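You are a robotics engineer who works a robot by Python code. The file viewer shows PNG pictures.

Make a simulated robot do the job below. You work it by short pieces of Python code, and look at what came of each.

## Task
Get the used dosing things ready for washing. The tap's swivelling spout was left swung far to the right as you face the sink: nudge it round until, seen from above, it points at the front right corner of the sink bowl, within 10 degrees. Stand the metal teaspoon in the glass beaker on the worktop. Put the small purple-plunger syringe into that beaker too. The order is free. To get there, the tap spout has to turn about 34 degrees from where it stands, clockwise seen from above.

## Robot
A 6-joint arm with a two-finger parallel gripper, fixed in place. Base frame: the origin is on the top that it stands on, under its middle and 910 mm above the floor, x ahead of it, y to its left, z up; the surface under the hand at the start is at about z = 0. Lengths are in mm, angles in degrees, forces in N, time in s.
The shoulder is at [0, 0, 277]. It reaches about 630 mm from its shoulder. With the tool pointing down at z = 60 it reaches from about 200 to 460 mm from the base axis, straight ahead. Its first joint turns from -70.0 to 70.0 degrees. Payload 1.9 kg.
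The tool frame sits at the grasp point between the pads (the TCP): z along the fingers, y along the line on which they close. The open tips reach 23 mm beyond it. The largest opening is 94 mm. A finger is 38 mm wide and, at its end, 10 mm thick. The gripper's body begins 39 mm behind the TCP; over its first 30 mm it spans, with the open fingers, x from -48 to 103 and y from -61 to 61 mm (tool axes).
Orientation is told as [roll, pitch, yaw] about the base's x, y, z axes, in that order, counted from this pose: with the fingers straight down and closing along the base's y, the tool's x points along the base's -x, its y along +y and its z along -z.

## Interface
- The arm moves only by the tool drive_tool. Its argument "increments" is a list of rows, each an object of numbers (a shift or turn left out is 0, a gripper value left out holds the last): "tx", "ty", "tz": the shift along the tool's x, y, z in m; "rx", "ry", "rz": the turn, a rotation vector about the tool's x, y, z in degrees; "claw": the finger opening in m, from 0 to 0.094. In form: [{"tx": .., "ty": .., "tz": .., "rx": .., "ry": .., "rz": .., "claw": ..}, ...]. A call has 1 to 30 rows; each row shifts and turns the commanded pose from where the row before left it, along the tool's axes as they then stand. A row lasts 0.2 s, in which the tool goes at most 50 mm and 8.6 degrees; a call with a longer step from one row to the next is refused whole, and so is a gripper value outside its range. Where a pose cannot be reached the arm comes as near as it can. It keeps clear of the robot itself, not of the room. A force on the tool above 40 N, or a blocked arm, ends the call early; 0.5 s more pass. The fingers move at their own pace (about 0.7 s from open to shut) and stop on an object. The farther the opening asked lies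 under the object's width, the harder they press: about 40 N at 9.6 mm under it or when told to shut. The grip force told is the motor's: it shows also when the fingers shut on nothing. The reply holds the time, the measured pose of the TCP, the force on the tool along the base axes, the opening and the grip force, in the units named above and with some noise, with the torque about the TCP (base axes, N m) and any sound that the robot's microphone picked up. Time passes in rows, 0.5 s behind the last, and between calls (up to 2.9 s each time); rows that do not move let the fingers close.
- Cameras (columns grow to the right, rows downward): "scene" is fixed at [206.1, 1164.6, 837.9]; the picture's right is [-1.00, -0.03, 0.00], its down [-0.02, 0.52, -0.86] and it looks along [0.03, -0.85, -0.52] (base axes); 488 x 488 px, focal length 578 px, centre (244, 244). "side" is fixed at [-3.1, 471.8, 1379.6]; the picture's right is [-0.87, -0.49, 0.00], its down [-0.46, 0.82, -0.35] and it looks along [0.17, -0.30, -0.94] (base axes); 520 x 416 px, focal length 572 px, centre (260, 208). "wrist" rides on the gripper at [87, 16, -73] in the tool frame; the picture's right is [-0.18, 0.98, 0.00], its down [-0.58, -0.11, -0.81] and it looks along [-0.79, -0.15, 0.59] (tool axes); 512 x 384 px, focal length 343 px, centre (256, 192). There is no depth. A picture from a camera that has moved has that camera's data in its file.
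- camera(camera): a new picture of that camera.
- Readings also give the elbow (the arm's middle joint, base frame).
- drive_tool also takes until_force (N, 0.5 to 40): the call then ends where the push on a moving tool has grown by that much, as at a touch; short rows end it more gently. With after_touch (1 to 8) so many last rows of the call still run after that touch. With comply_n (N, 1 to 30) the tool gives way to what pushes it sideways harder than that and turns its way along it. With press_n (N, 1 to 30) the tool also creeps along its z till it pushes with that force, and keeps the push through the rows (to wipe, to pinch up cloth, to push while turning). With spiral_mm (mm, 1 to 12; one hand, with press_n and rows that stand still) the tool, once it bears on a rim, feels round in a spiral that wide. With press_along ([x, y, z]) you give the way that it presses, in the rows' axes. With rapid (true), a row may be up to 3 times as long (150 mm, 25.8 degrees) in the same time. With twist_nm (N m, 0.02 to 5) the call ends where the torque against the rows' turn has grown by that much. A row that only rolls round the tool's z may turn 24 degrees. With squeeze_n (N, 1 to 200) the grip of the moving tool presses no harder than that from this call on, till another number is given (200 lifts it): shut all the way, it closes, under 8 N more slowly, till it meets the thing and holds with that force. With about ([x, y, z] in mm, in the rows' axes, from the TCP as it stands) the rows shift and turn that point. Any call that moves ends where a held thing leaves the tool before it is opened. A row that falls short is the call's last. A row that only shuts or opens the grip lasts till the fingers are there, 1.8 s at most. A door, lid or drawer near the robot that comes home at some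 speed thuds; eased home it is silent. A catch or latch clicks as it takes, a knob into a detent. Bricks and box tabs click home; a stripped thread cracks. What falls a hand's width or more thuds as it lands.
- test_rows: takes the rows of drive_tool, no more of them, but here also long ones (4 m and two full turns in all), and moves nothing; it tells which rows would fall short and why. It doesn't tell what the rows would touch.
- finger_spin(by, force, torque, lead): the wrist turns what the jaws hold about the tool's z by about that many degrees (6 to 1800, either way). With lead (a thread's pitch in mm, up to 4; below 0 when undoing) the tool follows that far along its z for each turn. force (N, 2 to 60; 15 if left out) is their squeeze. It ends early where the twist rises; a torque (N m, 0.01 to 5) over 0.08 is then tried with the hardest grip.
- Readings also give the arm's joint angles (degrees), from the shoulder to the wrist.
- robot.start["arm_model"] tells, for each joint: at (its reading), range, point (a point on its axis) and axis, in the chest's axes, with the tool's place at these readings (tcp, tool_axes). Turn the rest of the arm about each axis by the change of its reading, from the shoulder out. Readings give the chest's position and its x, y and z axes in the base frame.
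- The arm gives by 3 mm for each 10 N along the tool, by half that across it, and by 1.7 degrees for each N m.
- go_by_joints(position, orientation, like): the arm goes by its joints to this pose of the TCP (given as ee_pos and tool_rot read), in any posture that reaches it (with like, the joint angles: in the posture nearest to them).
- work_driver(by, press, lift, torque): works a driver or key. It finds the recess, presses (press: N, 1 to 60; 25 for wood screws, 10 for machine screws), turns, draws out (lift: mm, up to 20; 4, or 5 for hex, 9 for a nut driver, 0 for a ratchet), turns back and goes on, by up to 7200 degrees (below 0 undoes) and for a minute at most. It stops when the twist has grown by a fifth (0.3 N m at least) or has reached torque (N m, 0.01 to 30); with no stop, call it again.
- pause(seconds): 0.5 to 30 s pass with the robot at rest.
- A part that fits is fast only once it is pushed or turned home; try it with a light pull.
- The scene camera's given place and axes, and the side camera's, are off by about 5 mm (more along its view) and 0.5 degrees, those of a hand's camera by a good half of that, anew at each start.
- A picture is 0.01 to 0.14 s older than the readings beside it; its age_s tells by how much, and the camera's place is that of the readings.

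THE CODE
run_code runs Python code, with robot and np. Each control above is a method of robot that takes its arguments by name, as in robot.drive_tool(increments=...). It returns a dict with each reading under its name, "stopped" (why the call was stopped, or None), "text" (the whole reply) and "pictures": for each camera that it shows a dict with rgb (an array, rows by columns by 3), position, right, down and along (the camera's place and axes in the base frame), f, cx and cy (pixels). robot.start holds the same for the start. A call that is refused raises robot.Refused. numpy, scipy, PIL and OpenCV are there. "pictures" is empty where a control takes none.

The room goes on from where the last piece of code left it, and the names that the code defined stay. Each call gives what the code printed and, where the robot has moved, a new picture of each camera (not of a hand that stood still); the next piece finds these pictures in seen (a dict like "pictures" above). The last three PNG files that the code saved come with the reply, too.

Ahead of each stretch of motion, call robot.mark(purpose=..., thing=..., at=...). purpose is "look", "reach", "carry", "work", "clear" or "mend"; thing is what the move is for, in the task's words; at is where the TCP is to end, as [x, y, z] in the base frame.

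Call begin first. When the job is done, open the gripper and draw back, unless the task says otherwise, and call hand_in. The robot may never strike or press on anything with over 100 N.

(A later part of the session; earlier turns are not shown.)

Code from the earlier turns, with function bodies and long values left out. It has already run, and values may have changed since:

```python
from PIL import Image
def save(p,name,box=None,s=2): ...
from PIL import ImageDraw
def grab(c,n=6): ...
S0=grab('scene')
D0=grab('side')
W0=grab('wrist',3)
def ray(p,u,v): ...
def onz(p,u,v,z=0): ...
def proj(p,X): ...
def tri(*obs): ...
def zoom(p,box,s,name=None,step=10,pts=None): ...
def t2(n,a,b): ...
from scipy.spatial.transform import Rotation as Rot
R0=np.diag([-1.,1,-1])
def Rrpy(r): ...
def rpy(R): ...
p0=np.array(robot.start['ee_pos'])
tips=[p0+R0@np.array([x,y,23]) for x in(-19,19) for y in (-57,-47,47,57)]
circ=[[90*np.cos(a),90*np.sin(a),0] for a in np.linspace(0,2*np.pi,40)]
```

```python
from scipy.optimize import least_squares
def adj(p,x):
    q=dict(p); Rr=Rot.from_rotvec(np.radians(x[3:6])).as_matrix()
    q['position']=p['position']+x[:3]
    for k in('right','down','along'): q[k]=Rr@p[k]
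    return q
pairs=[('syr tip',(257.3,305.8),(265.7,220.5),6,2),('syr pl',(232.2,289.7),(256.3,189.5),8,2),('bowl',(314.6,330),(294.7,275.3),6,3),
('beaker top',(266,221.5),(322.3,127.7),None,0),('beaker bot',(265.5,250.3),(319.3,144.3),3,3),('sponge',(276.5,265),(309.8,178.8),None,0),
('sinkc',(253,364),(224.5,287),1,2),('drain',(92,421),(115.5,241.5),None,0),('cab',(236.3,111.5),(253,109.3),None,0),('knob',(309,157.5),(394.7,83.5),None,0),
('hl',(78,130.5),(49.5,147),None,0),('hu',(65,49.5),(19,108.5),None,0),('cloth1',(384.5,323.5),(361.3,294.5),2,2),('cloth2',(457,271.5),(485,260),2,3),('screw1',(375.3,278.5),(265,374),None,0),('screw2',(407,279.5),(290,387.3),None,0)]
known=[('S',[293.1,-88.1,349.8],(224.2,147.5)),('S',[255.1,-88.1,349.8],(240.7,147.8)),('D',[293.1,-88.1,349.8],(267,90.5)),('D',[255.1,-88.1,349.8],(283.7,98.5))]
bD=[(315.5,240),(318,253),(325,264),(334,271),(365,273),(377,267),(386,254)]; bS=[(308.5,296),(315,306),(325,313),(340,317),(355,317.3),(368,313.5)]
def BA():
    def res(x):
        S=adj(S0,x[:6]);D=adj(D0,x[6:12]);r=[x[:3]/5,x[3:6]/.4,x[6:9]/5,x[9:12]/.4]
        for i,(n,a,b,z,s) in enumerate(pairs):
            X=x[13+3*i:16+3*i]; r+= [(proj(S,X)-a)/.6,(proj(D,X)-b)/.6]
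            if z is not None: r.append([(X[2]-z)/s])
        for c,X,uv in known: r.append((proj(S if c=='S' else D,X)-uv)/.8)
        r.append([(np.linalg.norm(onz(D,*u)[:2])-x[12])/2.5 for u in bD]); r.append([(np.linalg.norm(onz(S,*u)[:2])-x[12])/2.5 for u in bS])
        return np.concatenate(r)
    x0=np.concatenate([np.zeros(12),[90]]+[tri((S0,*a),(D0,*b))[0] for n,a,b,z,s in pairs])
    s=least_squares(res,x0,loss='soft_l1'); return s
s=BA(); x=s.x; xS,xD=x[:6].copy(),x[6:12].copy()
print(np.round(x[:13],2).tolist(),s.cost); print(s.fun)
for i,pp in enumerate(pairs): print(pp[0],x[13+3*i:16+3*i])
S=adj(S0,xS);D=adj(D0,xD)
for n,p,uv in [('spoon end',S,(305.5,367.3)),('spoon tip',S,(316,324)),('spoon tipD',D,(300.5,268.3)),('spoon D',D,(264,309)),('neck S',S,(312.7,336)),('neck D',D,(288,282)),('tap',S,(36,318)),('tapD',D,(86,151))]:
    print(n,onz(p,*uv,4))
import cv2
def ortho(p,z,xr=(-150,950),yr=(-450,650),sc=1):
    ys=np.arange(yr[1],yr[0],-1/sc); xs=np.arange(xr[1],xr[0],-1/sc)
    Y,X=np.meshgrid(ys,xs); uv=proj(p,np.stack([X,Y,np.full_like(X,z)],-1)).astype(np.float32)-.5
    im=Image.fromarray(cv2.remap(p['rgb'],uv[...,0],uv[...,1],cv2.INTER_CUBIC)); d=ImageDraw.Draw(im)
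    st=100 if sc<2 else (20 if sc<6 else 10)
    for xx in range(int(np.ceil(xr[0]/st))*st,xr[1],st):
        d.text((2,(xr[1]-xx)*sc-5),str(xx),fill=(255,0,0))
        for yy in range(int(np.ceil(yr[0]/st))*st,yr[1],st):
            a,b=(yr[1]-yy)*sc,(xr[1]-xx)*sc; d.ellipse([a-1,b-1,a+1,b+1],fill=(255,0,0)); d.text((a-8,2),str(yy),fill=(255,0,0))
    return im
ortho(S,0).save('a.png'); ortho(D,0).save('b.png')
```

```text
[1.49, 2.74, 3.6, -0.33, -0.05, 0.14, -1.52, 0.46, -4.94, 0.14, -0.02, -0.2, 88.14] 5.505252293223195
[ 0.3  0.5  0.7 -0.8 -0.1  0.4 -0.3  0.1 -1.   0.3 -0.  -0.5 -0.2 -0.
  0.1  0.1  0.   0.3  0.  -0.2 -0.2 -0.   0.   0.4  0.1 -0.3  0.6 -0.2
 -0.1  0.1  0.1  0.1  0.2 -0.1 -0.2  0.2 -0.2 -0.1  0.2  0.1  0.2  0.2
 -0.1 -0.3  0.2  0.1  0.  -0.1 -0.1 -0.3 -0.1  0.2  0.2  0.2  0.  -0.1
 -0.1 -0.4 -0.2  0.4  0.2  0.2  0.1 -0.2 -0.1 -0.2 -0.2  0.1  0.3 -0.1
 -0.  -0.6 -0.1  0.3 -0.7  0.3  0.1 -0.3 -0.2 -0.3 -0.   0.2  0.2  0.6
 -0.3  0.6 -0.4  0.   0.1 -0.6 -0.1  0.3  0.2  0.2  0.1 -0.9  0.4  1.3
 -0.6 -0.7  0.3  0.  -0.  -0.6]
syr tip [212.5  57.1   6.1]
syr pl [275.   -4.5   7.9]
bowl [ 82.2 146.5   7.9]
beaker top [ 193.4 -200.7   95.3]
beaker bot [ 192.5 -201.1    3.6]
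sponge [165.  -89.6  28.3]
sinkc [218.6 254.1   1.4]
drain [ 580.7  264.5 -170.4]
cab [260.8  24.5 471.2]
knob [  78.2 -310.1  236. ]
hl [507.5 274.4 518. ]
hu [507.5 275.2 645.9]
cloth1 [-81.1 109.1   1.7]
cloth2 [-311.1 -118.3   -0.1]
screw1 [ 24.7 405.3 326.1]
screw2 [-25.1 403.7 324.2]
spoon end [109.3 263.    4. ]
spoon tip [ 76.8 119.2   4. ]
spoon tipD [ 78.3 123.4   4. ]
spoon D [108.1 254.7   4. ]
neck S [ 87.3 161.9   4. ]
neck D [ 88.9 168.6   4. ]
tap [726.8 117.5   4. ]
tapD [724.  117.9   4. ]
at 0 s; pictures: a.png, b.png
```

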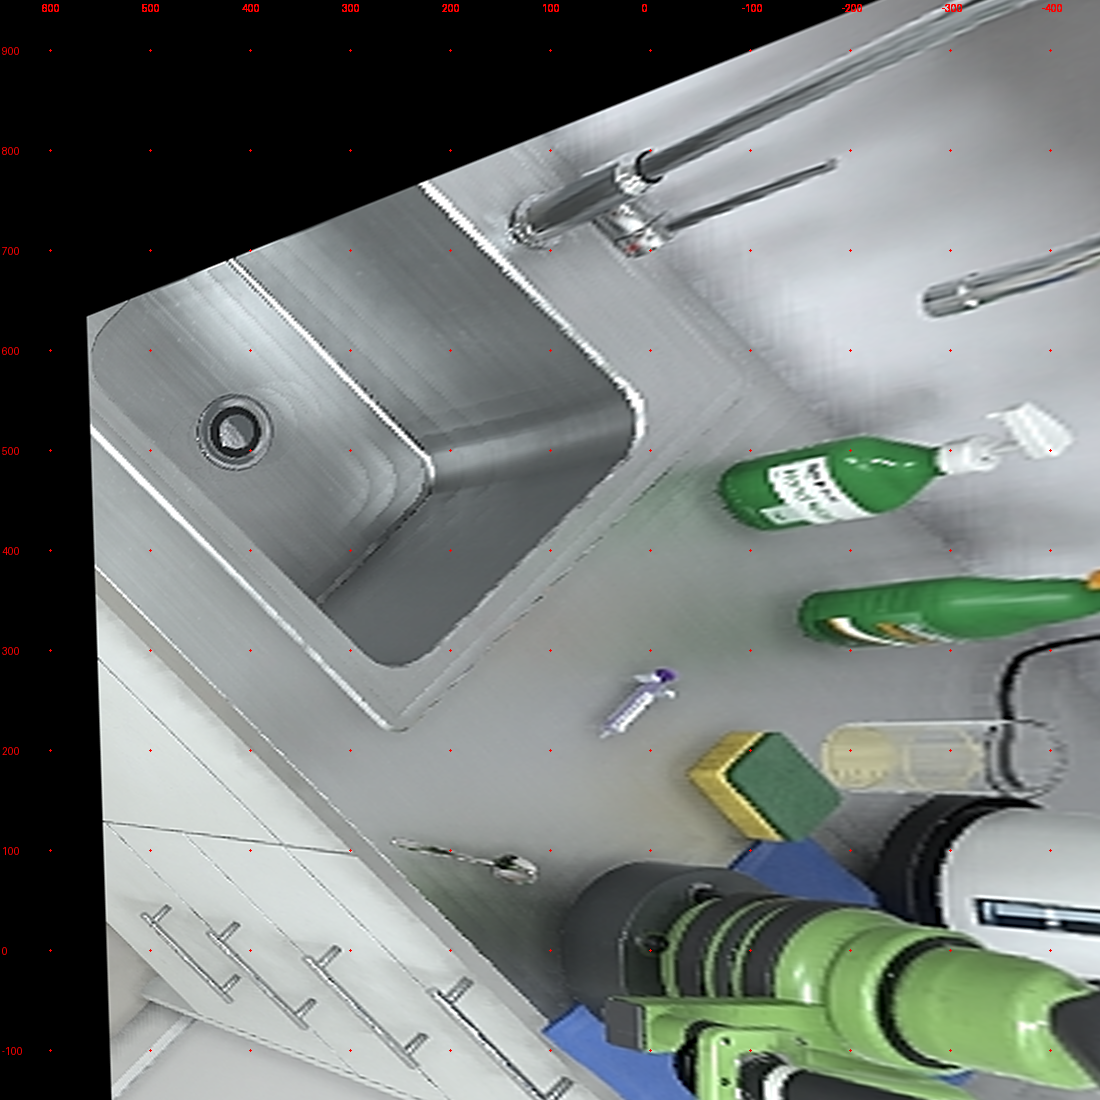

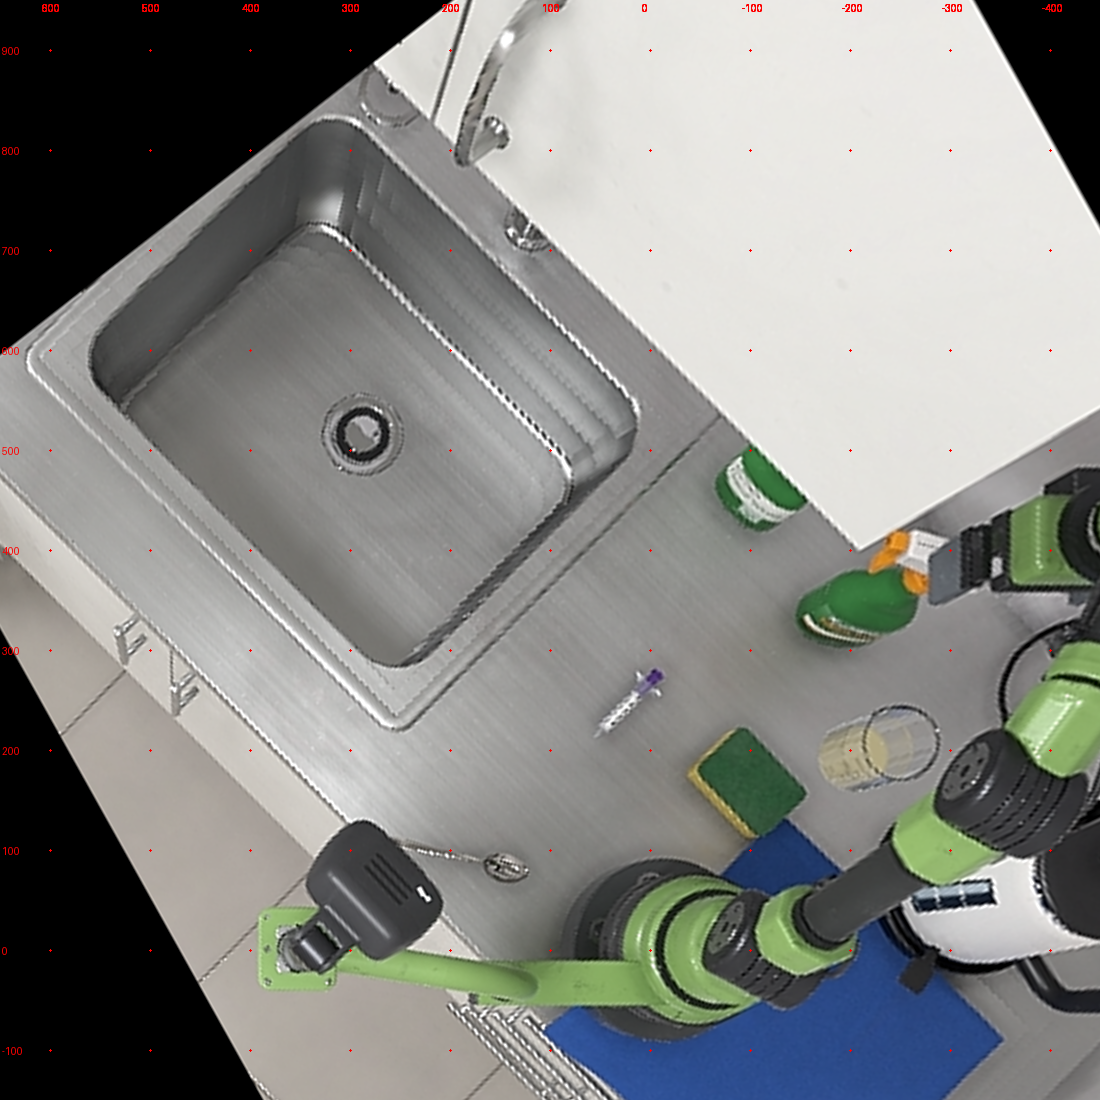

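```python
def t3(n,*o):
    X,e=tri(*o); print(n,X,e); return X
t3('nozzle',(S,206.5,191),(D,256.5,96.5),(W0,296,65))
t3('spray back',(S,219,180),(D,268,85))
t3('spray back w',(S,219,180),(W0,184,62))
t3('spray collar',(S,215,199),(D,272,98),(W0,226,22))
t3('pump',(S,161,216),(W0,332,120))
t3('post head',(S,367,195),(D,277,328))
t3('post hinge',(S,398,200),(D,286,360))
t3('post foot',(S,374,290),(D,339,293))
print('spray base',onz(S,215,253),onz(D,269,127)); print('wash',onz(S,166,269),onz(D,215,130))
# tap fit
cl=[(30,287),(25,265),(20,243),(15.3,222),(14.5,210),(18,198),(25,188.5),(40,180),(58,177.3),(75,180),(90,187.5),(101,199),(107,212),(108.5,224)]
def spout(b,ang,Rr,zc,zt):
    e=np.array([np.cos(np.radians(ang)),np.sin(np.radians(ang)),0]);b=np.array([*b,0.]);Z=np.array([0,0,1.])
    return np.array([b+Z*z for z in np.linspace(0,zc,300)]+[b+e*Rr*(1-np.cos(a))+Z*(zc+Rr*np.sin(a)) for a in np.linspace(0,np.pi,400)]+[b+2*Rr*e+Z*z for z in np.linspace(zc,zt,50)])
def fit_tap(Sc,cl,tip,x0):
    def res(x):
        c=proj(Sc,spout(x[:2],*x[2:]))
        return np.concatenate([[np.min(np.linalg.norm(c-q,axis=1)) for q in cl],c[-1]-tip,(x[:2]-[725,118])/2])
    return least_squares(res,x0,diff_step=1e-3)
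f=fit_tap(S,cl,(109.6,233.5),[725,118,197,95,230,203]);print(f.x,f.fun)
tapx=f.x; print('tip',spout(f.x[:2],*f.x[2:])[-1])
def line(a,b): return np.cross([*a[:2],1],[*b[:2],1])
for p,l1,l2 in [(S,[(150,301),(210,347.5)],[(160,408.5),(212,376.5)]),(D,[(180,168),(203.5,257)],[(60,319.5),(180,285.5)])]:
    c=np.cross(line(*[onz(p,*q,1) for q in l1]),line(*[onz(p,*q,1) for q in l2]));c=c[:2]/c[2];print('corner',c,np.degrees(np.arctan2(*(c-f.x[:2])[::-1])))
AM=robot.start['arm_model']; CH=np.array([0,0,277.4])
ax=np.array(AM['axis']);pt=np.array(AM['point'])+CH;q0=np.array(AM['at']);rng=np.array(AM['range'])
def FK(q):
    R=np.eye(3);t=np.zeros(3);Ts=[]
    for i in range(7):
        if i!=2:
            Ri=Rot.from_rotvec(ax[i]/np.linalg.norm(ax[i])*np.radians(q[i]-q0[i])).as_matrix()
            t=t+R@(pt[i]-Ri@pt[i]);R=R@Ri
        Ts.append(R@pt[i]+t)
    return R@(np.array(AM['tcp'])+CH)+t,R@np.array(AM['tool_axes']).T,np.array(Ts)
idx=[0,1,3,4,5,6]
def IK(p,R,qs):
    def res(x):
        q=np.zeros(7);q[idx]=x;a,B,_=FK(q);return np.concatenate([a-p,200*Rot.from_matrix(B@R.T).as_rotvec()])
    s=least_squares(res,np.clip(np.array(qs)[idx],rng[idx,0]+.01,rng[idx,1]-.01),bounds=(rng[idx,0],rng[idx,1]),xtol=1e-5,ftol=1e-5)
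    q=np.zeros(7);q[idx]=s.x;return q,np.linalg.norm(s.fun)
for n,p,r in [('syr',[252,18,31],[0,45,-45]),('bk',[190,-190,115],[0,-25,-45]),('bk',[190,-190,115],[0,-25,-70]),('bk',[190,-190,215],[0,-35,-80]),('spoon',[103,235,30],[0,45,77]),('spoon',[103,235,30],[0,35,77]),('spoon',[103,235,30],[0,0,77]),('tap',[540,30,230],[0,-70,0]),('tap',[540,150,230],[0,-70,0]),('tap',[540,150,230],[0,-50,0])]:
    q,e=IK(np.array(p,float),Rrpy(r),q0);print(n,r,q,round(e,1),FK(q)[2][[3,5]].tolist() and FK(q)[2][3],FK(q)[2][5])
ortho(D,7,(190,300),(-30,80),7).save('a.png');ortho(D,95,(140,250),(-255,-145),7).save('b.png');ortho(S,95,(140,250),(-255,-145),7).save('c.png')
```

```text
nozzle [ 343.6 -130.3  219.1] [1.5, 3.3, 2.2]
spray back [ 322.3 -162.2  236.3] [8.7, 8.7]
spray back w [ 321.8 -208.9  215. ] [5.0, 5.0]
spray collar [ 326.1 -178.   170.2] [1.9, 3.4, 2.2]
pump [455.3 -95.5 163.3] [0.6, 0.6]
post head [ 39.8 340.4 440.4] [0.9, 0.9]
post hinge [  1.8 379.1 451.8] [0.6, 0.6]
post foot [-31.1 165.4 135.2] [2.0, 2.0]
spray base [ 332.4 -188.9    0. ] [ 335.3 -182.9    0. ]
wash [ 456.  -104.5    0. ] [ 458.2 -104.     0. ]
[723.7 117.4 190.6  95.3 259.3 214.2] [ 0.1  0.   0.2  0.3  0.3  0.1  0.4  0.1  0.2  0.1  0.2  0.   0.2  0.2
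  0.3 -0.1 -0.6 -0.3]
tip [536.3  82.4 214.2]
corner [263.5 255.7] 163.27075458336745
corner [264.1 252.1] 163.66567953229566
syr [0, 45, -45] [11.  72.3  0.  88.7  6.6 72.4 -8.1] 0.0 [248.2 -48.5 332.5] [335.5 -65.4 149.1]
bk [0, -25, -45] [ 45.   36.9   0.  143.2   7.4 -29.1   7.4] 0.0 [ 123.2 -123.2  468.7] [ 140.1 -140.   266.3]
bk [0, -25, -70] [  36.7   37.3    0.   140.7 -151.    27.   170.3] 0.0 [ 140.5 -104.9  467.7] [ 165.8 -123.7  266.4]
bk [0, -35, -80] [ 28.9  13.9   0.  139.5 -92.   30.9 121. ] 0.0 [ 74.7 -41.3 521.7] [173.2 -95.6 351.8]
spoon [0, 45, 77] [-68.   76.2   0.   75.5 -30.3  86.8 -30.2] 8.5 [ 95.9 237.4 315.1] [139.8 346.2 148.4]
spoon [0, 35, 77] [-68.   69.7   0.   87.4 -23.4  67.7 -23.3] 5.8 [ 93.7 231.9 344. ] [131.5 325.6 167. ]
spoon [0, 0, 77] [-66.3  56.6   0.  122.4  -0.1   1.2 -11.2] 0.0 [ 91.8 209.3 398.9] [102.9 234.9 197. ]
tap [0, -70, 0] [ -4.5  53.7   0.   80.4  17.4 -28.3  -0.6] 0.0 [221.3  17.3 410.4] [383.  30. 287.]
tap [0, -70, 0] [-21.4  59.4   0.   67.1  61.8 -28.8 -36.8] 0.0 [218.   85.4 387.7] [383.1 150.1 287.1]
tap [0, -50, 0] [-20.   61.9   0.   46.4 -42.4  32.2  36. ] 0.0 [224.3  81.6 377.5] [412.  150.  337.3]
at 0 s; pictures: a.png, b.png, c.png
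```

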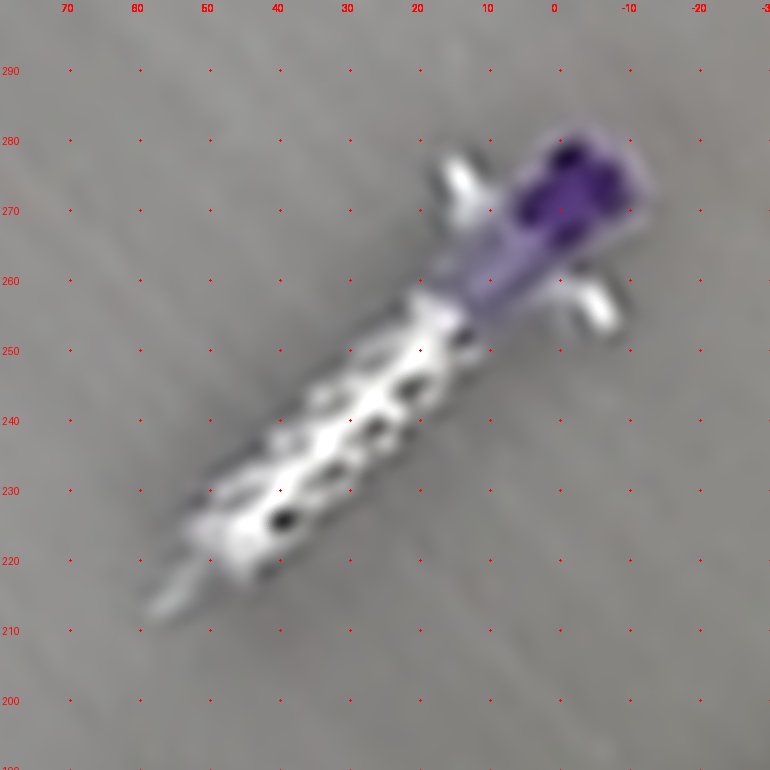

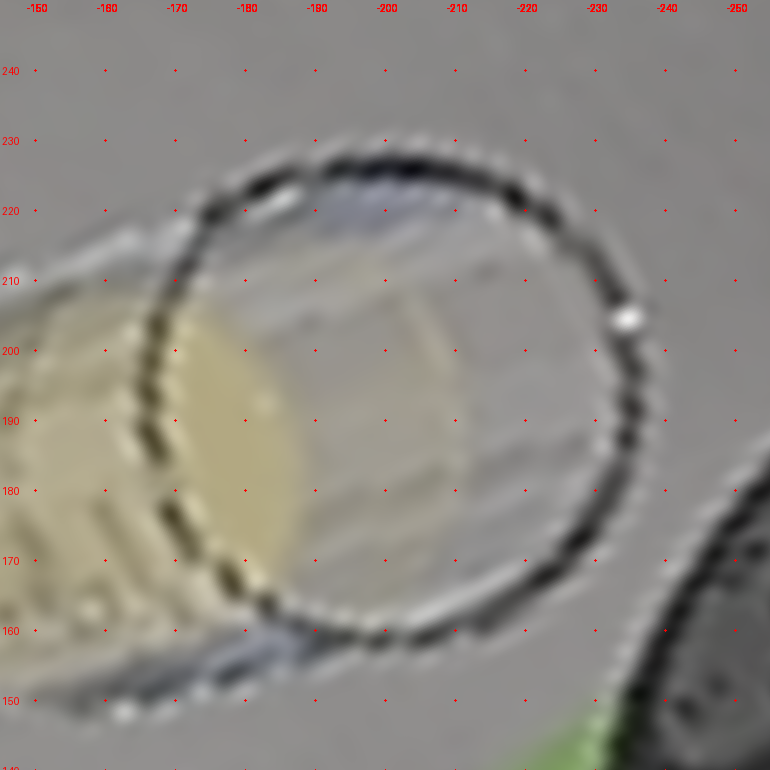

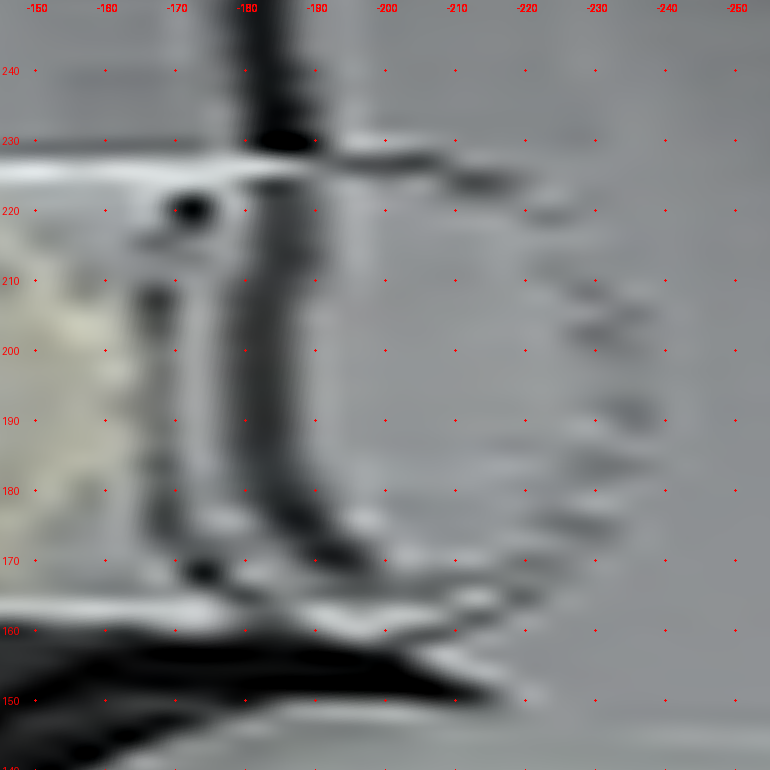

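```python
r=robot.camera(camera='wrist'); print(r['text'],r.keys())
for i in range(4):
    r=robot.camera(camera='wrist'); print(r.get('ee_pos'),r['pictures']['wrist']['position'],np.round(r['pictures']['wrist']['along'],4).tolist())
from scipy.interpolate import PchipInterpolator, CubicSpline
def segd(P,a,b):
    a=np.array(a,float);b=np.array(b,float);t=np.clip((P-a)@(b-a)/((b-a)@(b-a)),0,1);return np.linalg.norm(P-a-t[:,None]*(b-a),axis=1)
def cyl(P,c,r,h):
    dr=np.linalg.norm(P[:,:2]-c,axis=1)-r;dz=P[:,2]-h
    return np.where((dr<0)&(dz<0),np.maximum(dr,dz),np.hypot(np.maximum(dr,0),np.maximum(dz,0)))
BK=np.array([192.7,-200.7])
def cab(P):
    u=(P[:,0]+P[:,1])/2**.5;w=(P[:,0]-P[:,1])/2**.5
    return np.linalg.norm(np.maximum(np.stack([200-u,163-w,468-P[:,2]],1),0),axis=1)
OBS=dict(cab=cab,wall=lambda P:490-(P[:,0]-P[:,1])/2**.5,table=lambda P:P[:,2],
 spray=lambda P:np.minimum.reduce([cyl(P,[333,-185],42,135),segd(P,[346,-132,220],[320,-205,220])-17,segd(P,[342,-138,165],[338,-145,215])-10,cyl(P,[330,-182],20,220)]),
 wash=lambda P:np.minimum(cyl(P,[457,-104],45,125),cyl(P,[460,-98],35,180)),kettle=lambda P:cyl(P,[78,-310],88,240),
 sponge=lambda P:cyl(P,[165,-90],55,30),beaker=lambda P:np.hypot(np.abs(np.linalg.norm(P[:,:2]-BK,axis=1)-34),np.maximum(P[:,2]-95,0))-1.5,
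 post=lambda P:np.minimum.reduce([segd(P,[-31,165,135],[0,380,310])-20,segd(P,[0,380,310],[0,380,450])-45,segd(P,[15,315,440],[65,365,440])-42]),
 base=lambda P:np.minimum.reduce([cyl(P,[0,0],90,55),cyl(P,[0,0],72,140),cyl(P,[0,0],52,320)]))
def handpts(gap):
    L=[]
    for x in(-19,0,19):
        for z,th in((23,10),(10,12),(0,14),(-20,14),(-39,16)):
            for s in(-1,1): L+= [[x,s*(gap/2+th),z,0],[x,s*gap/2,z,0]]
    for x in(-48,-25,0,25):
        for y in(-63,-30,0,30,63):
            for z in(-39,-65,-90): L.append([x,y,z,0])
    L+=[[0,0,-110,40],[0,0,-135,35],[103,18,-76,26],[65,10,-92,14]]
    return np.array(L,float)
def clear(qs,gap,held=None):
    H=handpts(gap)
    if held is not None: H=np.vstack([H,held])
    out={}
    for k,q in enumerate(qs):
        p,R,J=FK(q);P=[p+H[:,:3]@R.T];rr=[H[:,3]]
        for a,b,ra,rb in((J[1],J[3],40,40),(J[3],J[4],55,40),(J[4],J[5],36,42)):
            P.append(np.linspace(a,b,7));rr.append(np.linspace(ra,rb,7))
        P=np.vstack(P);rr=np.concatenate(rr)
        for n,f in OBS.items():
            d=f(P)-rr
            if n=='base': d=d[:len(H)]
            m=d.min()
            if n not in out or m<out[n][0]: out[n]=(round(float(m)),k)
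    return {n:v for n,v in out.items() if v[0]<70}
def torows(poses,cur,claws=None):
    rows=[];p,R=cur
    for i,(a,B) in enumerate(poses):
        t=R.T@(a-p)/1000;w=np.degrees(Rot.from_matrix(R.T@B).as_rotvec())
        row=dict(zip(['tx','ty','tz','rx','ry','rz'],map(float,[*t,*w])))
        if claws is not None: row['claw']=float(claws if np.isscalar(claws) else claws[i])/1000
        rows.append(row);p,R=a,B
    return rows
def resample(dense,mm=35,deg=7,ease=True,extra=None):
    c=[0]
    for i,((a,A),(b,B)) in enumerate(zip(dense[:-1],dense[1:])):
        c.append(c[-1]+max(np.linalg.norm(b-a)/mm,np.degrees(Rot.from_matrix(A.T@B).magnitude())/deg,1e-9 if extra is None else extra[i]))
    c=np.array(c);n=max(int(np.ceil(c[-1]+(1.8 if ease else 0))),2);w=np.ones(n)
    if ease and n>=4: w[[0,-1]]=.35;w[[1,-2]]=.75
    s=np.cumsum(w)/w.sum()*c[-1];f=np.interp(s,c,np.arange(len(c)));out=[]
    for x in f:
        i=min(int(x),len(c)-2);t=x-i;(a,A),(b,B)=dense[i],dense[i+1]
        out.append((a+(b-a)*t,A@Rot.from_rotvec(Rot.from_matrix(A.T@B).as_rotvec()*t).as_matrix()))
    return out
def bez(C,n=120):
    from math import comb
    C=np.array(C,float);m=len(C)-1;t=np.linspace(0,1,n)[:,None]
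    return sum(comb(m,i)*t**i*(1-t)**(m-i)*C[i] for i in range(m+1))
def cpath(C,n=120): return [(v[:3],Rrpy(v[3:])) for v in bez(C,n)]
def follow(poses,q):
    qs=[];em=0
    for p,R in poses:
        q,e=IK(p,R,q);qs.append(q);em=max(em,e)
    return np.array(qs),em
def vec(cur): return [*cur[0],*rpy(cur[1])]
cur=(np.array([275.2,-145.3,372.9]),Rrpy([0,0,0]));qc=q0.copy()
poses=resample(cpath([vec(cur),[255,-40,300,0,8,-18],[248,20,190,0,22,-38],[248,22,90,0,33,-45]]))
qs,e=follow(poses,qc);print(len(poses),e,qs[-1],clear(qs,94))
rows=torows(poses,cur,np.linspace(94,40,len(poses)))
t=robot.test_rows(increments=rows);print(t)
```

```text
taken dict_keys(['stopped', 'text', 'taken', 'pictures'])
None [ 190.2 -130.   446.7] [0.7919, -0.1482, -0.5923]
None [ 190.2 -130.   446.7] [0.7919, -0.1482, -0.5923]
None [ 190.2 -130.   446.7] [0.7919, -0.1482, -0.5923]
None [ 190.2 -130.   446.7] [0.7919, -0.1482, -0.5923]
12 1.396371655019709e-09 [  7.7  53.5   0.  106.    9.4  59.2   0. ] {'cab': (3, 4), 'table': (60, 11), 'spray': (37, 11), 'sponge': (41, 11)}
{'stopped': None, 'text': 'every row is in reach', 'every row is in reach': '', 'pictures': {}}
at 0 s; pictures: scene, wrist, side
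```

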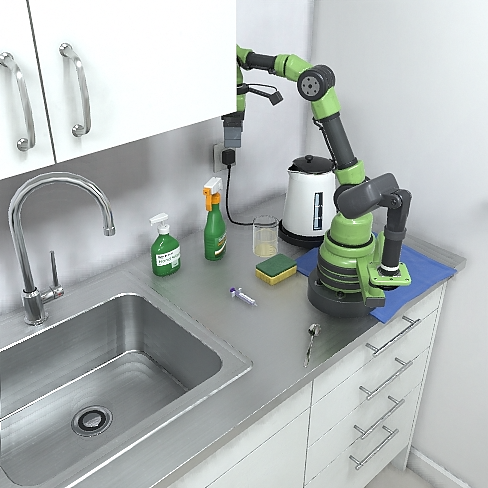

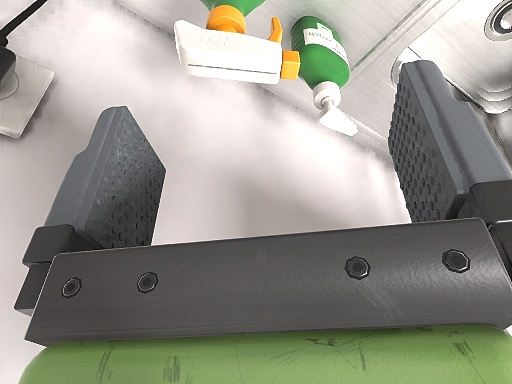

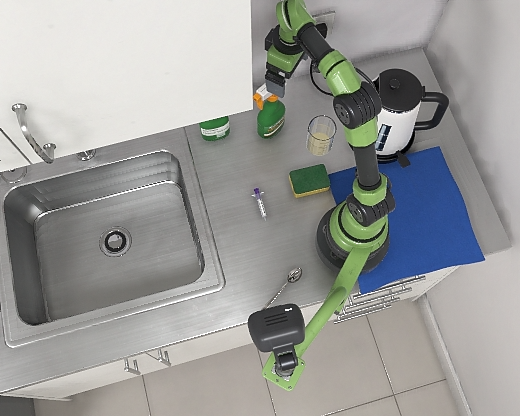

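```python
for C in ([[245,-110,290,0,0,-12],[235,10,190,0,12,-35]],[[235,-100,280,0,-3,-12],[235,15,170,0,12,-35]],[[235,-100,290,0,-3,-12],[225,15,190,0,8,-35]]):
    poses=resample(cpath([vec(cur),*C,[246,24,90,0,33,-45]]))
    qs,e=follow(poses,qc);print(len(poses),e,qs[-1],clear(qs,94))
print(qs)
# wrist-camera check on the fingers
Wn=dict(W0);tips=[cur[0]+R0@np.array([x,y,23]) for x in(-19,19) for y in (-57,-47,47,57)]
zoom(W0,(0,0,512,384),2.2,'a.png',step=50,pts=tips)
```

```text
12 8.815031622966974e-09 [  7.4  53.3   0.  106.8  10.   58.6   0.1] {'cab': (26, 9), 'table': (60, 11), 'spray': (40, 11), 'sponge': (42, 11)}
12 2.993427670686722e-08 [  7.4  53.3   0.  106.8  10.   58.6   0.1] {'cab': (25, 9), 'table': (60, 11), 'spray': (40, 11), 'sponge': (42, 11)}
12 1.0207472688174894e-08 [  7.4  53.3   0.  106.8  10.   58.6   0.1] {'cab': (25, 9), 'table': (60, 11), 'spray': (40, 11), 'sponge': (42, 11)}
[[ 27.4  17.5   0.   75.4 -33.1 105.2 -59.1]
 [ 25.8  14.1   0.   86.1 -28.5  95.  -49.8]
 [ 22.9  11.5   0.   97.4 -24.4  84.4 -37.9]
 [ 19.2  11.    0.  105.9 -21.5  76.  -26.4]
 [ 15.3  12.5   0.  112.3 -18.7  69.  -15.4]
 [ 11.5  15.9   0.  116.6 -15.3  63.1  -5.7]
 [  8.4  21.    0.  118.9 -10.9  58.1   1.6]
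 [  6.3  27.9   0.  119.1  -5.1  54.5   5.7]
 [  5.5  35.7   0.  117.1   1.1  53.    6.2]
 [  5.9  43.9   0.  113.3   6.5  54.2   3.9]
 [  6.8  50.2   0.  109.1   9.2  56.8   1.4]
 [  7.4  53.3   0.  106.8  10.   58.6   0.1]]
at 0 s; pictures: a.png
```

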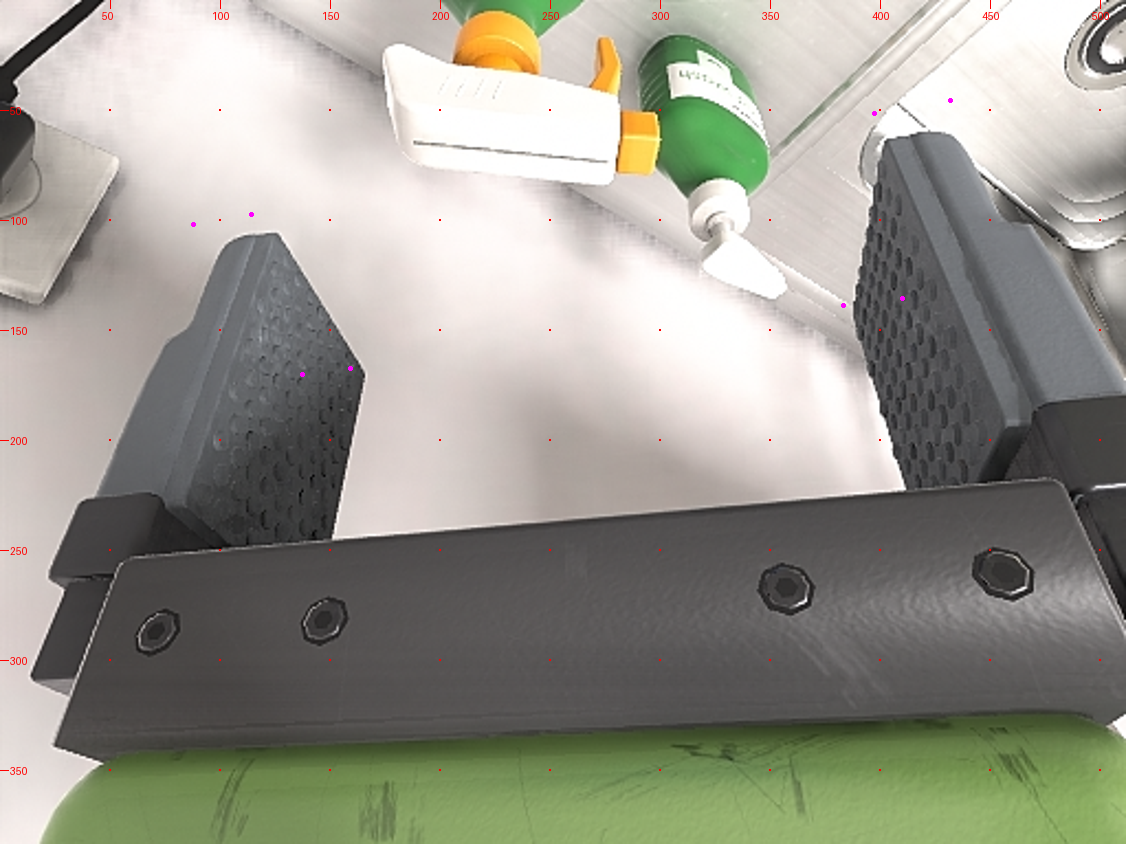

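```python
LOG=[]
def go(poses,claws=None,**kw):
    global cur,qc,last
    r=robot.drive_tool(increments=torows(poses,cur,claws),**kw);last=r
    print(r['text'].split('chest position')[0]); print('stopped:',r['stopped'])
    qc=np.array(r['joint angles'])
    cur=poses[-1] if r['stopped'] is None else (np.array(r['ee_pos']),Rrpy(r['tool_rot']))
    print('aim',poses[-1][0],rpy(poses[-1][1]),'fk',FK(qc)[0]);LOG.append(r);return r
poses=resample(cpath([vec(cur),[238,-105,280,0,0,-12],[238,15,170,0,12,-35],[247,23,85,0,34,-45]]))
robot.mark(purpose='reach',thing='small purple-plunger syringe',at=[247,23,85])
r=go(poses,np.linspace(94,40,len(poses)+1)[1:])
```

```text
time: 2.9
ee_pos: [247.5, 23.3, 85.0]
tool_rot: [-0.1, 34.2, -45.0]
wrist_force: [-0.4, 0.5, -0.2]
torque: [-0.04, -0.01, 0.0]
finger_gap: 39.7
grip_force: 0.1
joint angles: [7.8, 55.0, 0.0, 105.1, 9.6, 60.1, -0.7]
elbow: [223.5, -29.6, 405.5]
joints allow a turn about the tool's z of: [170.0, -170.0]

stopped: None
aim [247.  23.  85.] [  0.  34. -45.] fk [247.2  23.3  85.2]
at 3 s; pictures: scene, wrist, side
```

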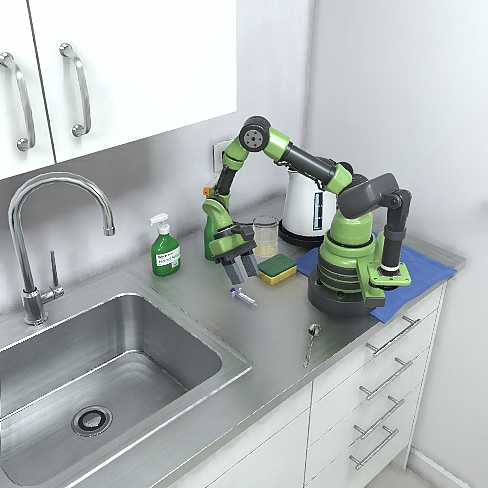

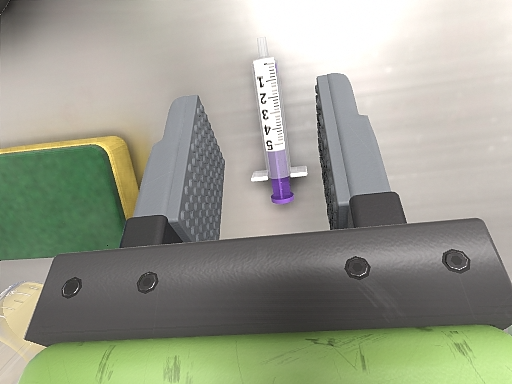

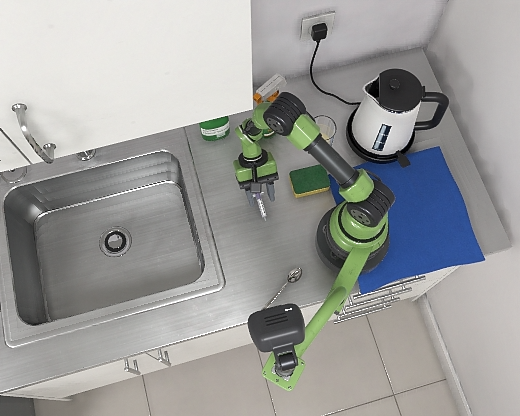

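```python
W1=grab('wrist',3);S1=grab('scene');D1=grab('side')
def totool(p,cur):
    q=dict(p);q['position']=cur[1].T@(p['position']-cur[0])
    for k in('right','down','along'):q[k]=cur[1].T@p[k]
    return q
WT0=totool(W1,cur);print(WT0['position'],np.round(WT0['along'],4).tolist())
ob=[(1,-47,(125,106)),(-1,-47,(165.5,170)),(1,47,(402,64)),(-1,47,(388,140)),(1,-20,(197.5,95)),(-1,-20,(225,162)),(1,20,(318,77))]
def res(x):
    c=adj(WT0,x);return np.concatenate([x[:3]/3,x[3:6]/.3,[(x[6]-18.5)/1,(x[7]-23)/.7]]+[(proj(c,[a*x[6],y,x[7]])-uv)/1 for a,y,uv in ob])
s=least_squares(res,[0,0,0,0,0,0,19,23]);print(np.round(s.x,2).tolist(),s.fun);xW=s.x[:6]
def wcal(p,cur):
    t=adj(totool(p,cur),xW);q=dict(p);q['position']=cur[0]+cur[1]@t['position']
    for k in('right','down','along'):q[k]=cur[1]@t[k]
    return q
W1c=wcal(W1,cur)
for n,uv in [('tip',(262,37)),('barrel end',(264.5,58)),('flange',(279.5,174)),('plunger',(282.5,201))]: print(n,onz(W1,*uv,7),onz(W1c,*uv,7))
t3('tip',(S,257.3,305.8),(D,265.7,220.5),(W1c,262,37))
ortho(W1c,7,(190,300),(-30,80),7).save('a.png');zoom(W1,(130,20,410,260),4,'b.png',step=20)
zoom(adj(S1,xS),(180,150,310,320),6,'c.png',pts=[cur[0]+cur[1]@np.array([x,y,23]) for x in(-19,19) for y in (-30,-20,20,30)])
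```

```text
[ 85.9  16.6 -75.4] [-0.7905, -0.1495, 0.5939]
[1.76, -3.31, 1.66, -0.11, -0.06, 0.01, 17.59, 22.91] [ 0.6 -1.1  0.6 -0.4 -0.2  0.  -0.9 -0.1  0.7  0.4 -0.8 -0.7  0.5 -0.8
  0.7  1.5  1.   0.  -0.3 -0.1 -2.1 -0.3]
tip [216.   56.8   7. ] [212.4  56.3   7. ]
barrel end [223.   49.7   7. ] [219.3  49.1   7. ]
flange [267.1   5.1   7. ] [263.3   4.6   7. ]
plunger [278.7  -6.9   7. ] [274.8  -7.4   7. ]
tip [212.5  56.6   5.7] [0.2, 0.5, 0.4]
at 3 s; pictures: a.png, b.png, c.png
```

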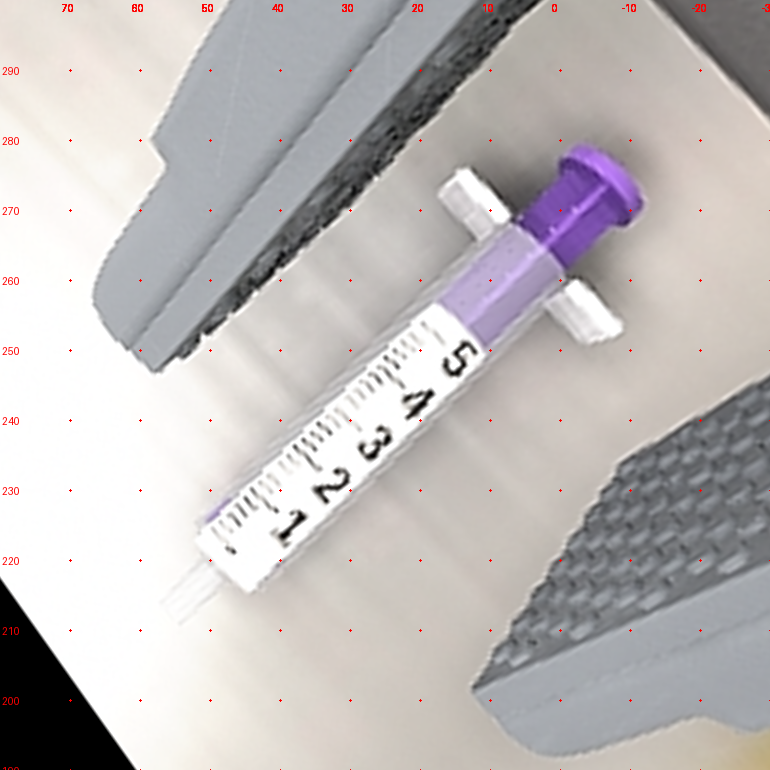

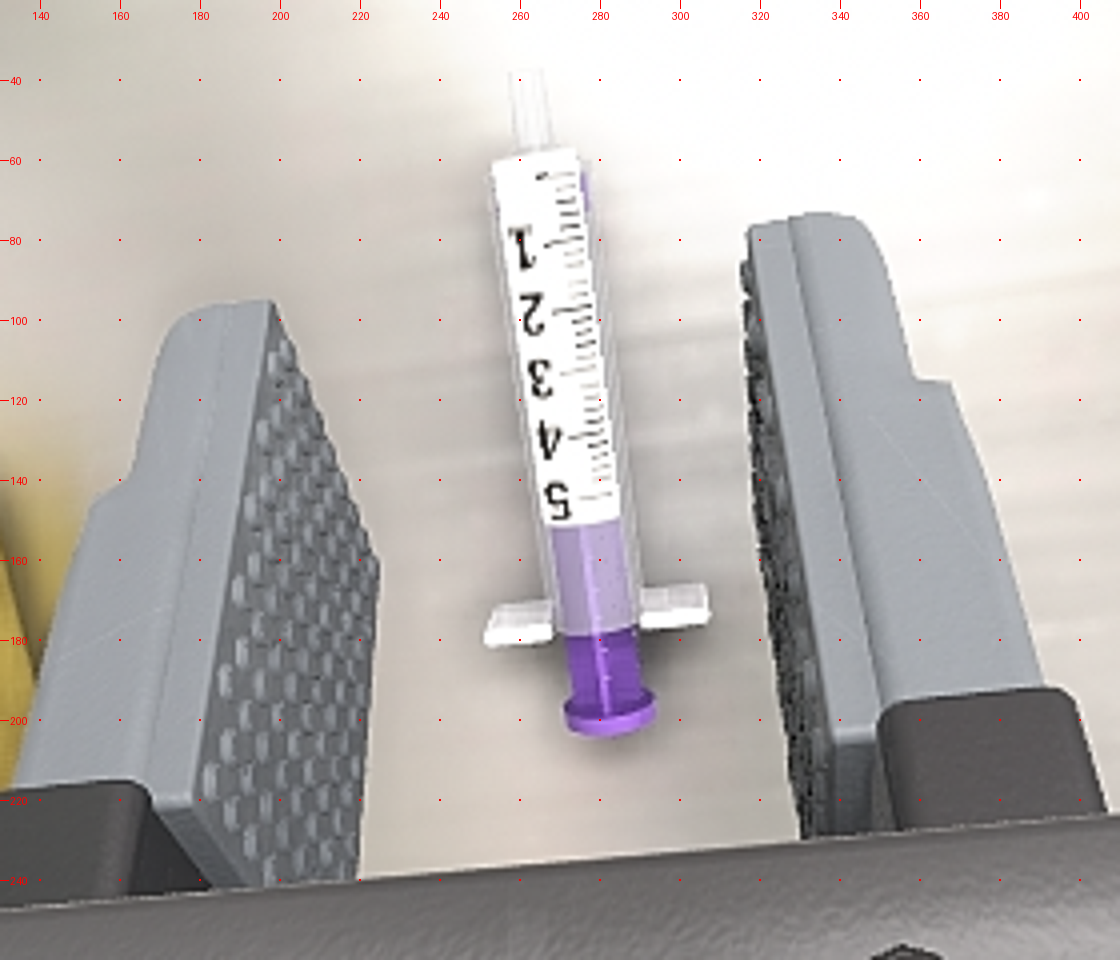

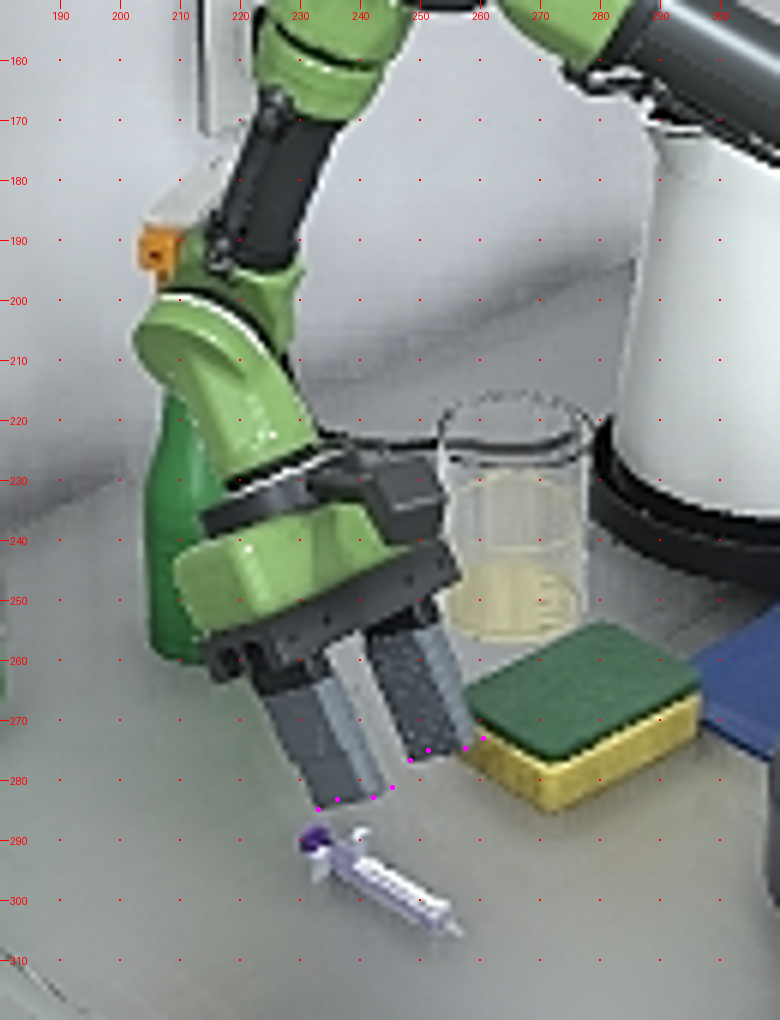

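```python
tipS=np.array([212.4,56.4,6.5]);dS=np.array([np.cos(np.radians(-45.6)),np.sin(np.radians(-45.6)),0])
Rg=Rrpy([0,40,-45.6]);corner=tipS+56*dS;corner[2]=1.3
pg=corner-Rg@np.array([-18.5,0,23]);print(pg)
poses=resample(cpath([vec(cur),[*(pg+[0,0,20]),0,40,-45.6],[*pg,0,40,-45.6]]),mm=15)
qs,e=follow(poses,qc);print(len(poses),e,qs[-1],clear(qs,40))
robot.mark(purpose='reach',thing='small purple-plunger syringe',at=pg.tolist())
n=len(poses)
r=go(poses+[poses[-1]],list(np.linspace(40,28,n+1)[1:])+[0],squeeze_n=22)
```

```text
[252.   16.   30.8]
6 1.6960129818159037e-10 [10.5 69.5  0.  93.4  9.5 64.1 -5.4] {'cab': (38, 0), 'table': (1, 5), 'spray': (25, 4), 'wash': (56, 5), 'sponge': (28, 5)}
time: 5.5
ee_pos: [253.8, 15.9, 29.9]
tool_rot: [0.1, 40.0, -45.7]
wrist_force: [0.2, 0.0, -0.6]
torque: [-0.03, 0.01, 0.01]
finger_gap: 12.7
grip_force: 19.1
joint angles: [10.6, 69.6, 0.0, 93.1, 9.6, 64.3, -5.4]
elbow: [246.0, -48.5, 342.3]
joints allow a turn about the tool's z of: [170.0, -160.0]

stopped: None
aim [252.   16.   30.8] [ -0.   40.  -45.6] fk [253.1  15.8  30.5]
at 6 s; pictures: scene, wrist, side
```

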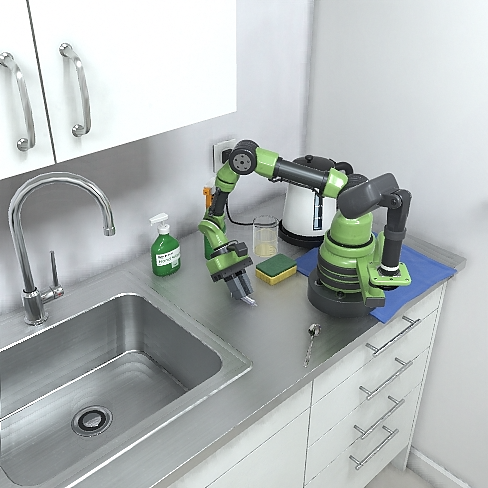

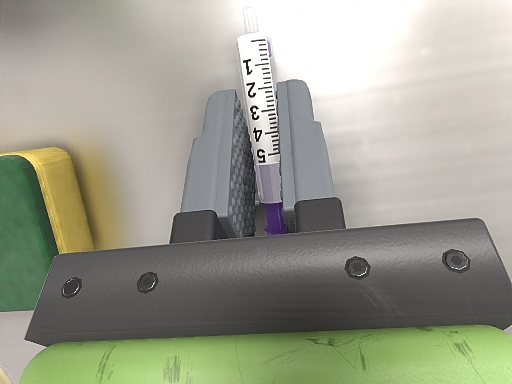

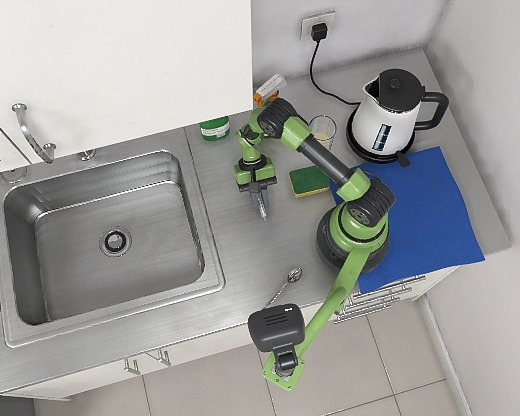

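```python
heldS=np.array([[*(Rg.T@(tipS+s*dS-pg)),r_] for s,r_ in[(0,3),(12,7),(30,7),(50,7),(73,7),(88,7)]]);print(heldS)
def qdense(Q): return [FK(q)[:2] for q in Q]
def bkpose(yaw,a,hc,z,side=0):
    h=np.array([np.cos(np.radians(yaw)),np.sin(np.radians(yaw))]);l=np.array([-h[1],h[0]]);return np.array([*(BK-hc*h+side*l),z]),Rrpy([0,-a,yaw])
for yaw in(-65,-75,-85):
    print(yaw)
    for z in(215,170,140,115):
        print(IK(*bkpose(yaw,24,11,z),[40,30,0,138,50,-25,0]))
yaw=-80
qa,_=IK(*bkpose(yaw,24,11,160),[40,30,0,138,50,-25,0])
qb,_=IK(*bkpose(yaw,24,11,235),qa); 
ql,_=IK(pg+[-12,12,110],Rrpy([0,32,-45.6]),qc)
qg,_=IK(*cur,qc)
qm,_=IK(np.array([228,-90,215.]),Rrpy([0,-5,-60]),qc);print(qm)
Q=bez([qg,ql,qb,qa]);ex=np.abs(np.diff(Q,axis=0)).max(1)/11
poses=resample(qdense(Q),extra=ex)
qs,e=follow(poses,qc);print(len(poses),e,clear(qs,13,heldS));print(np.c_[qs,[p for p,R in poses]])
print(robot.test_rows(increments=torows(poses,cur))['text'])
```

```text
[[ 27.7   0.   55.    3. ]
 [ 18.5   0.   47.3   7. ]
 [  4.8   0.   35.7   7. ]
 [-10.6   0.   22.9   7. ]
 [-28.2   0.    8.1   7. ]
 [-39.7   0.   -1.6   7. ]]
-65
(array([  39. ,   11.6,    0. ,  135.8,  140.3,  -17.2, -108.6]), np.float64(1.1195939224775508e-11))
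(array([ 39. ,  22. ,   0. , 139.9,  73.7, -12.6, -43.1]), np.float64(1.333128899593067e-12))
(array([ 39. ,  29.9,   0. , 141.2,  43.9, -19. ,  -9.2]), np.float64(6.810644120593297e-13))
(array([ 39. ,  36.9,   0. , 141.2,  34.5, -25.8,   4.4]), np.float64(1.3092278163040603e-12))
-75
(array([ 35.8,  12.8,   0. , 133.8, 138.9, -23.8, -92.1]), np.float64(5.359342509404108e-09))
(array([ 35.8,  22.8,   0. , 137.8,  95.5, -17.2, -50.2]), np.float64(1.0492294008043354e-12))
(array([ 35.8,  30.5,   0. , 139. ,  65.8, -19.8, -18. ]), np.float64(3.2494762909875823e-13))
(array([ 35.8,  37.2,   0. , 139.1,  51.3, -24.6,  -0.2]), np.float64(5.689276584529764e-12))
-85
(array([ 33.3,  14.5,   0. , 131.1, 141.7, -30.5, -80.2]), np.float64(6.755001060947741e-12))
(array([ 33.3,  24. ,   0. , 135. , 111.7, -22.4, -52.1]), np.float64(2.712757258773585e-13))
(array([ 33.3,  31.3,   0. , 136.2,  86.9, -21.8, -26.2]), np.float64(1.4871741168556985e-13))
(array([ 33.3,  37.7,   0. , 136.3,  70.1, -24.1,  -7.2]), np.float64(3.358293915758201e-12))
[ 19.3  14.    0.  126.3 -16.4  41.8  34.2]
19 8.647697388791038e-08 {'cab': (40, 3), 'table': (10, 0), 'spray': (-16, 11), 'wash': (55, 7), 'kettle': (10, 17), 'sponge': (36, 0), 'beaker': (16, 18)}
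[[  10.2   66.7    0.    95.2    9.7   63.9   -5.   254.3   16.8   42.5]
 [  10.3   61.     0.    98.8   12.8   61.5   -6.   263.8   18.2   64.3]
 [  10.9   55.8    0.   102.2   18.3   57.4   -8.8  277.1   17.8   82.8]
 [  11.8   51.7    0.   104.8   24.3   53.   -12.2  290.4   14.7   97.4]
 [  12.9   48.1    0.   107.2   30.7   48.4  -15.9  303.2    8.8  110.4]
 [  14.1   44.8    0.   109.4   37.3   43.6  -19.8  315.3   -0.3  122.8]
 [  15.3   41.7    0.   111.5   44.2   38.5  -23.9  325.9  -12.6  134.9]
 [  16.8   38.7    0.   113.6   51.5   33.2  -28.2  334.1  -28.4  146.6]
 [  18.3   35.9    0.   115.7   58.9   27.5  -32.7  339.1  -47.4  157.9]
 [  19.9   33.2    0.   117.8   66.6   21.6  -37.2  339.8  -69.2  168.3]
 [  21.7   30.5    0.   120.    74.4   15.4  -41.7  335.3  -92.8  177.5]
 [  23.6   28.1    0.   122.2   82.2    9.1  -46.2  324.9 -116.9  185. ]
 [  25.5   25.8    0.   124.4   89.7    2.6  -50.3  308.6 -139.9  190.3]
 [  27.5   23.9    0.   126.6   96.8   -3.8  -53.9  286.9 -160.1  193. ]
 [  29.5   22.5    0.   129.   102.6   -9.9  -56.4  261.3 -176.3  193. ]
 [  31.6   21.7    0.   131.4  106.6  -15.6  -57.2  232.8 -187.9  189.8]
 [  33.7   22.4    0.   134.5  105.6  -20.3  -53.2  202.6 -194.4  179.5]
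 [  34.4   24.7    0.   136.5   98.2  -20.3  -45.2  191.8 -192.4  165.9]
 [  34.5   25.8    0.   137.    94.4  -19.5  -41.6  190.8 -189.9  160. ]]
every row is in reach
at 6 s; pictures: scene, wrist, side
```

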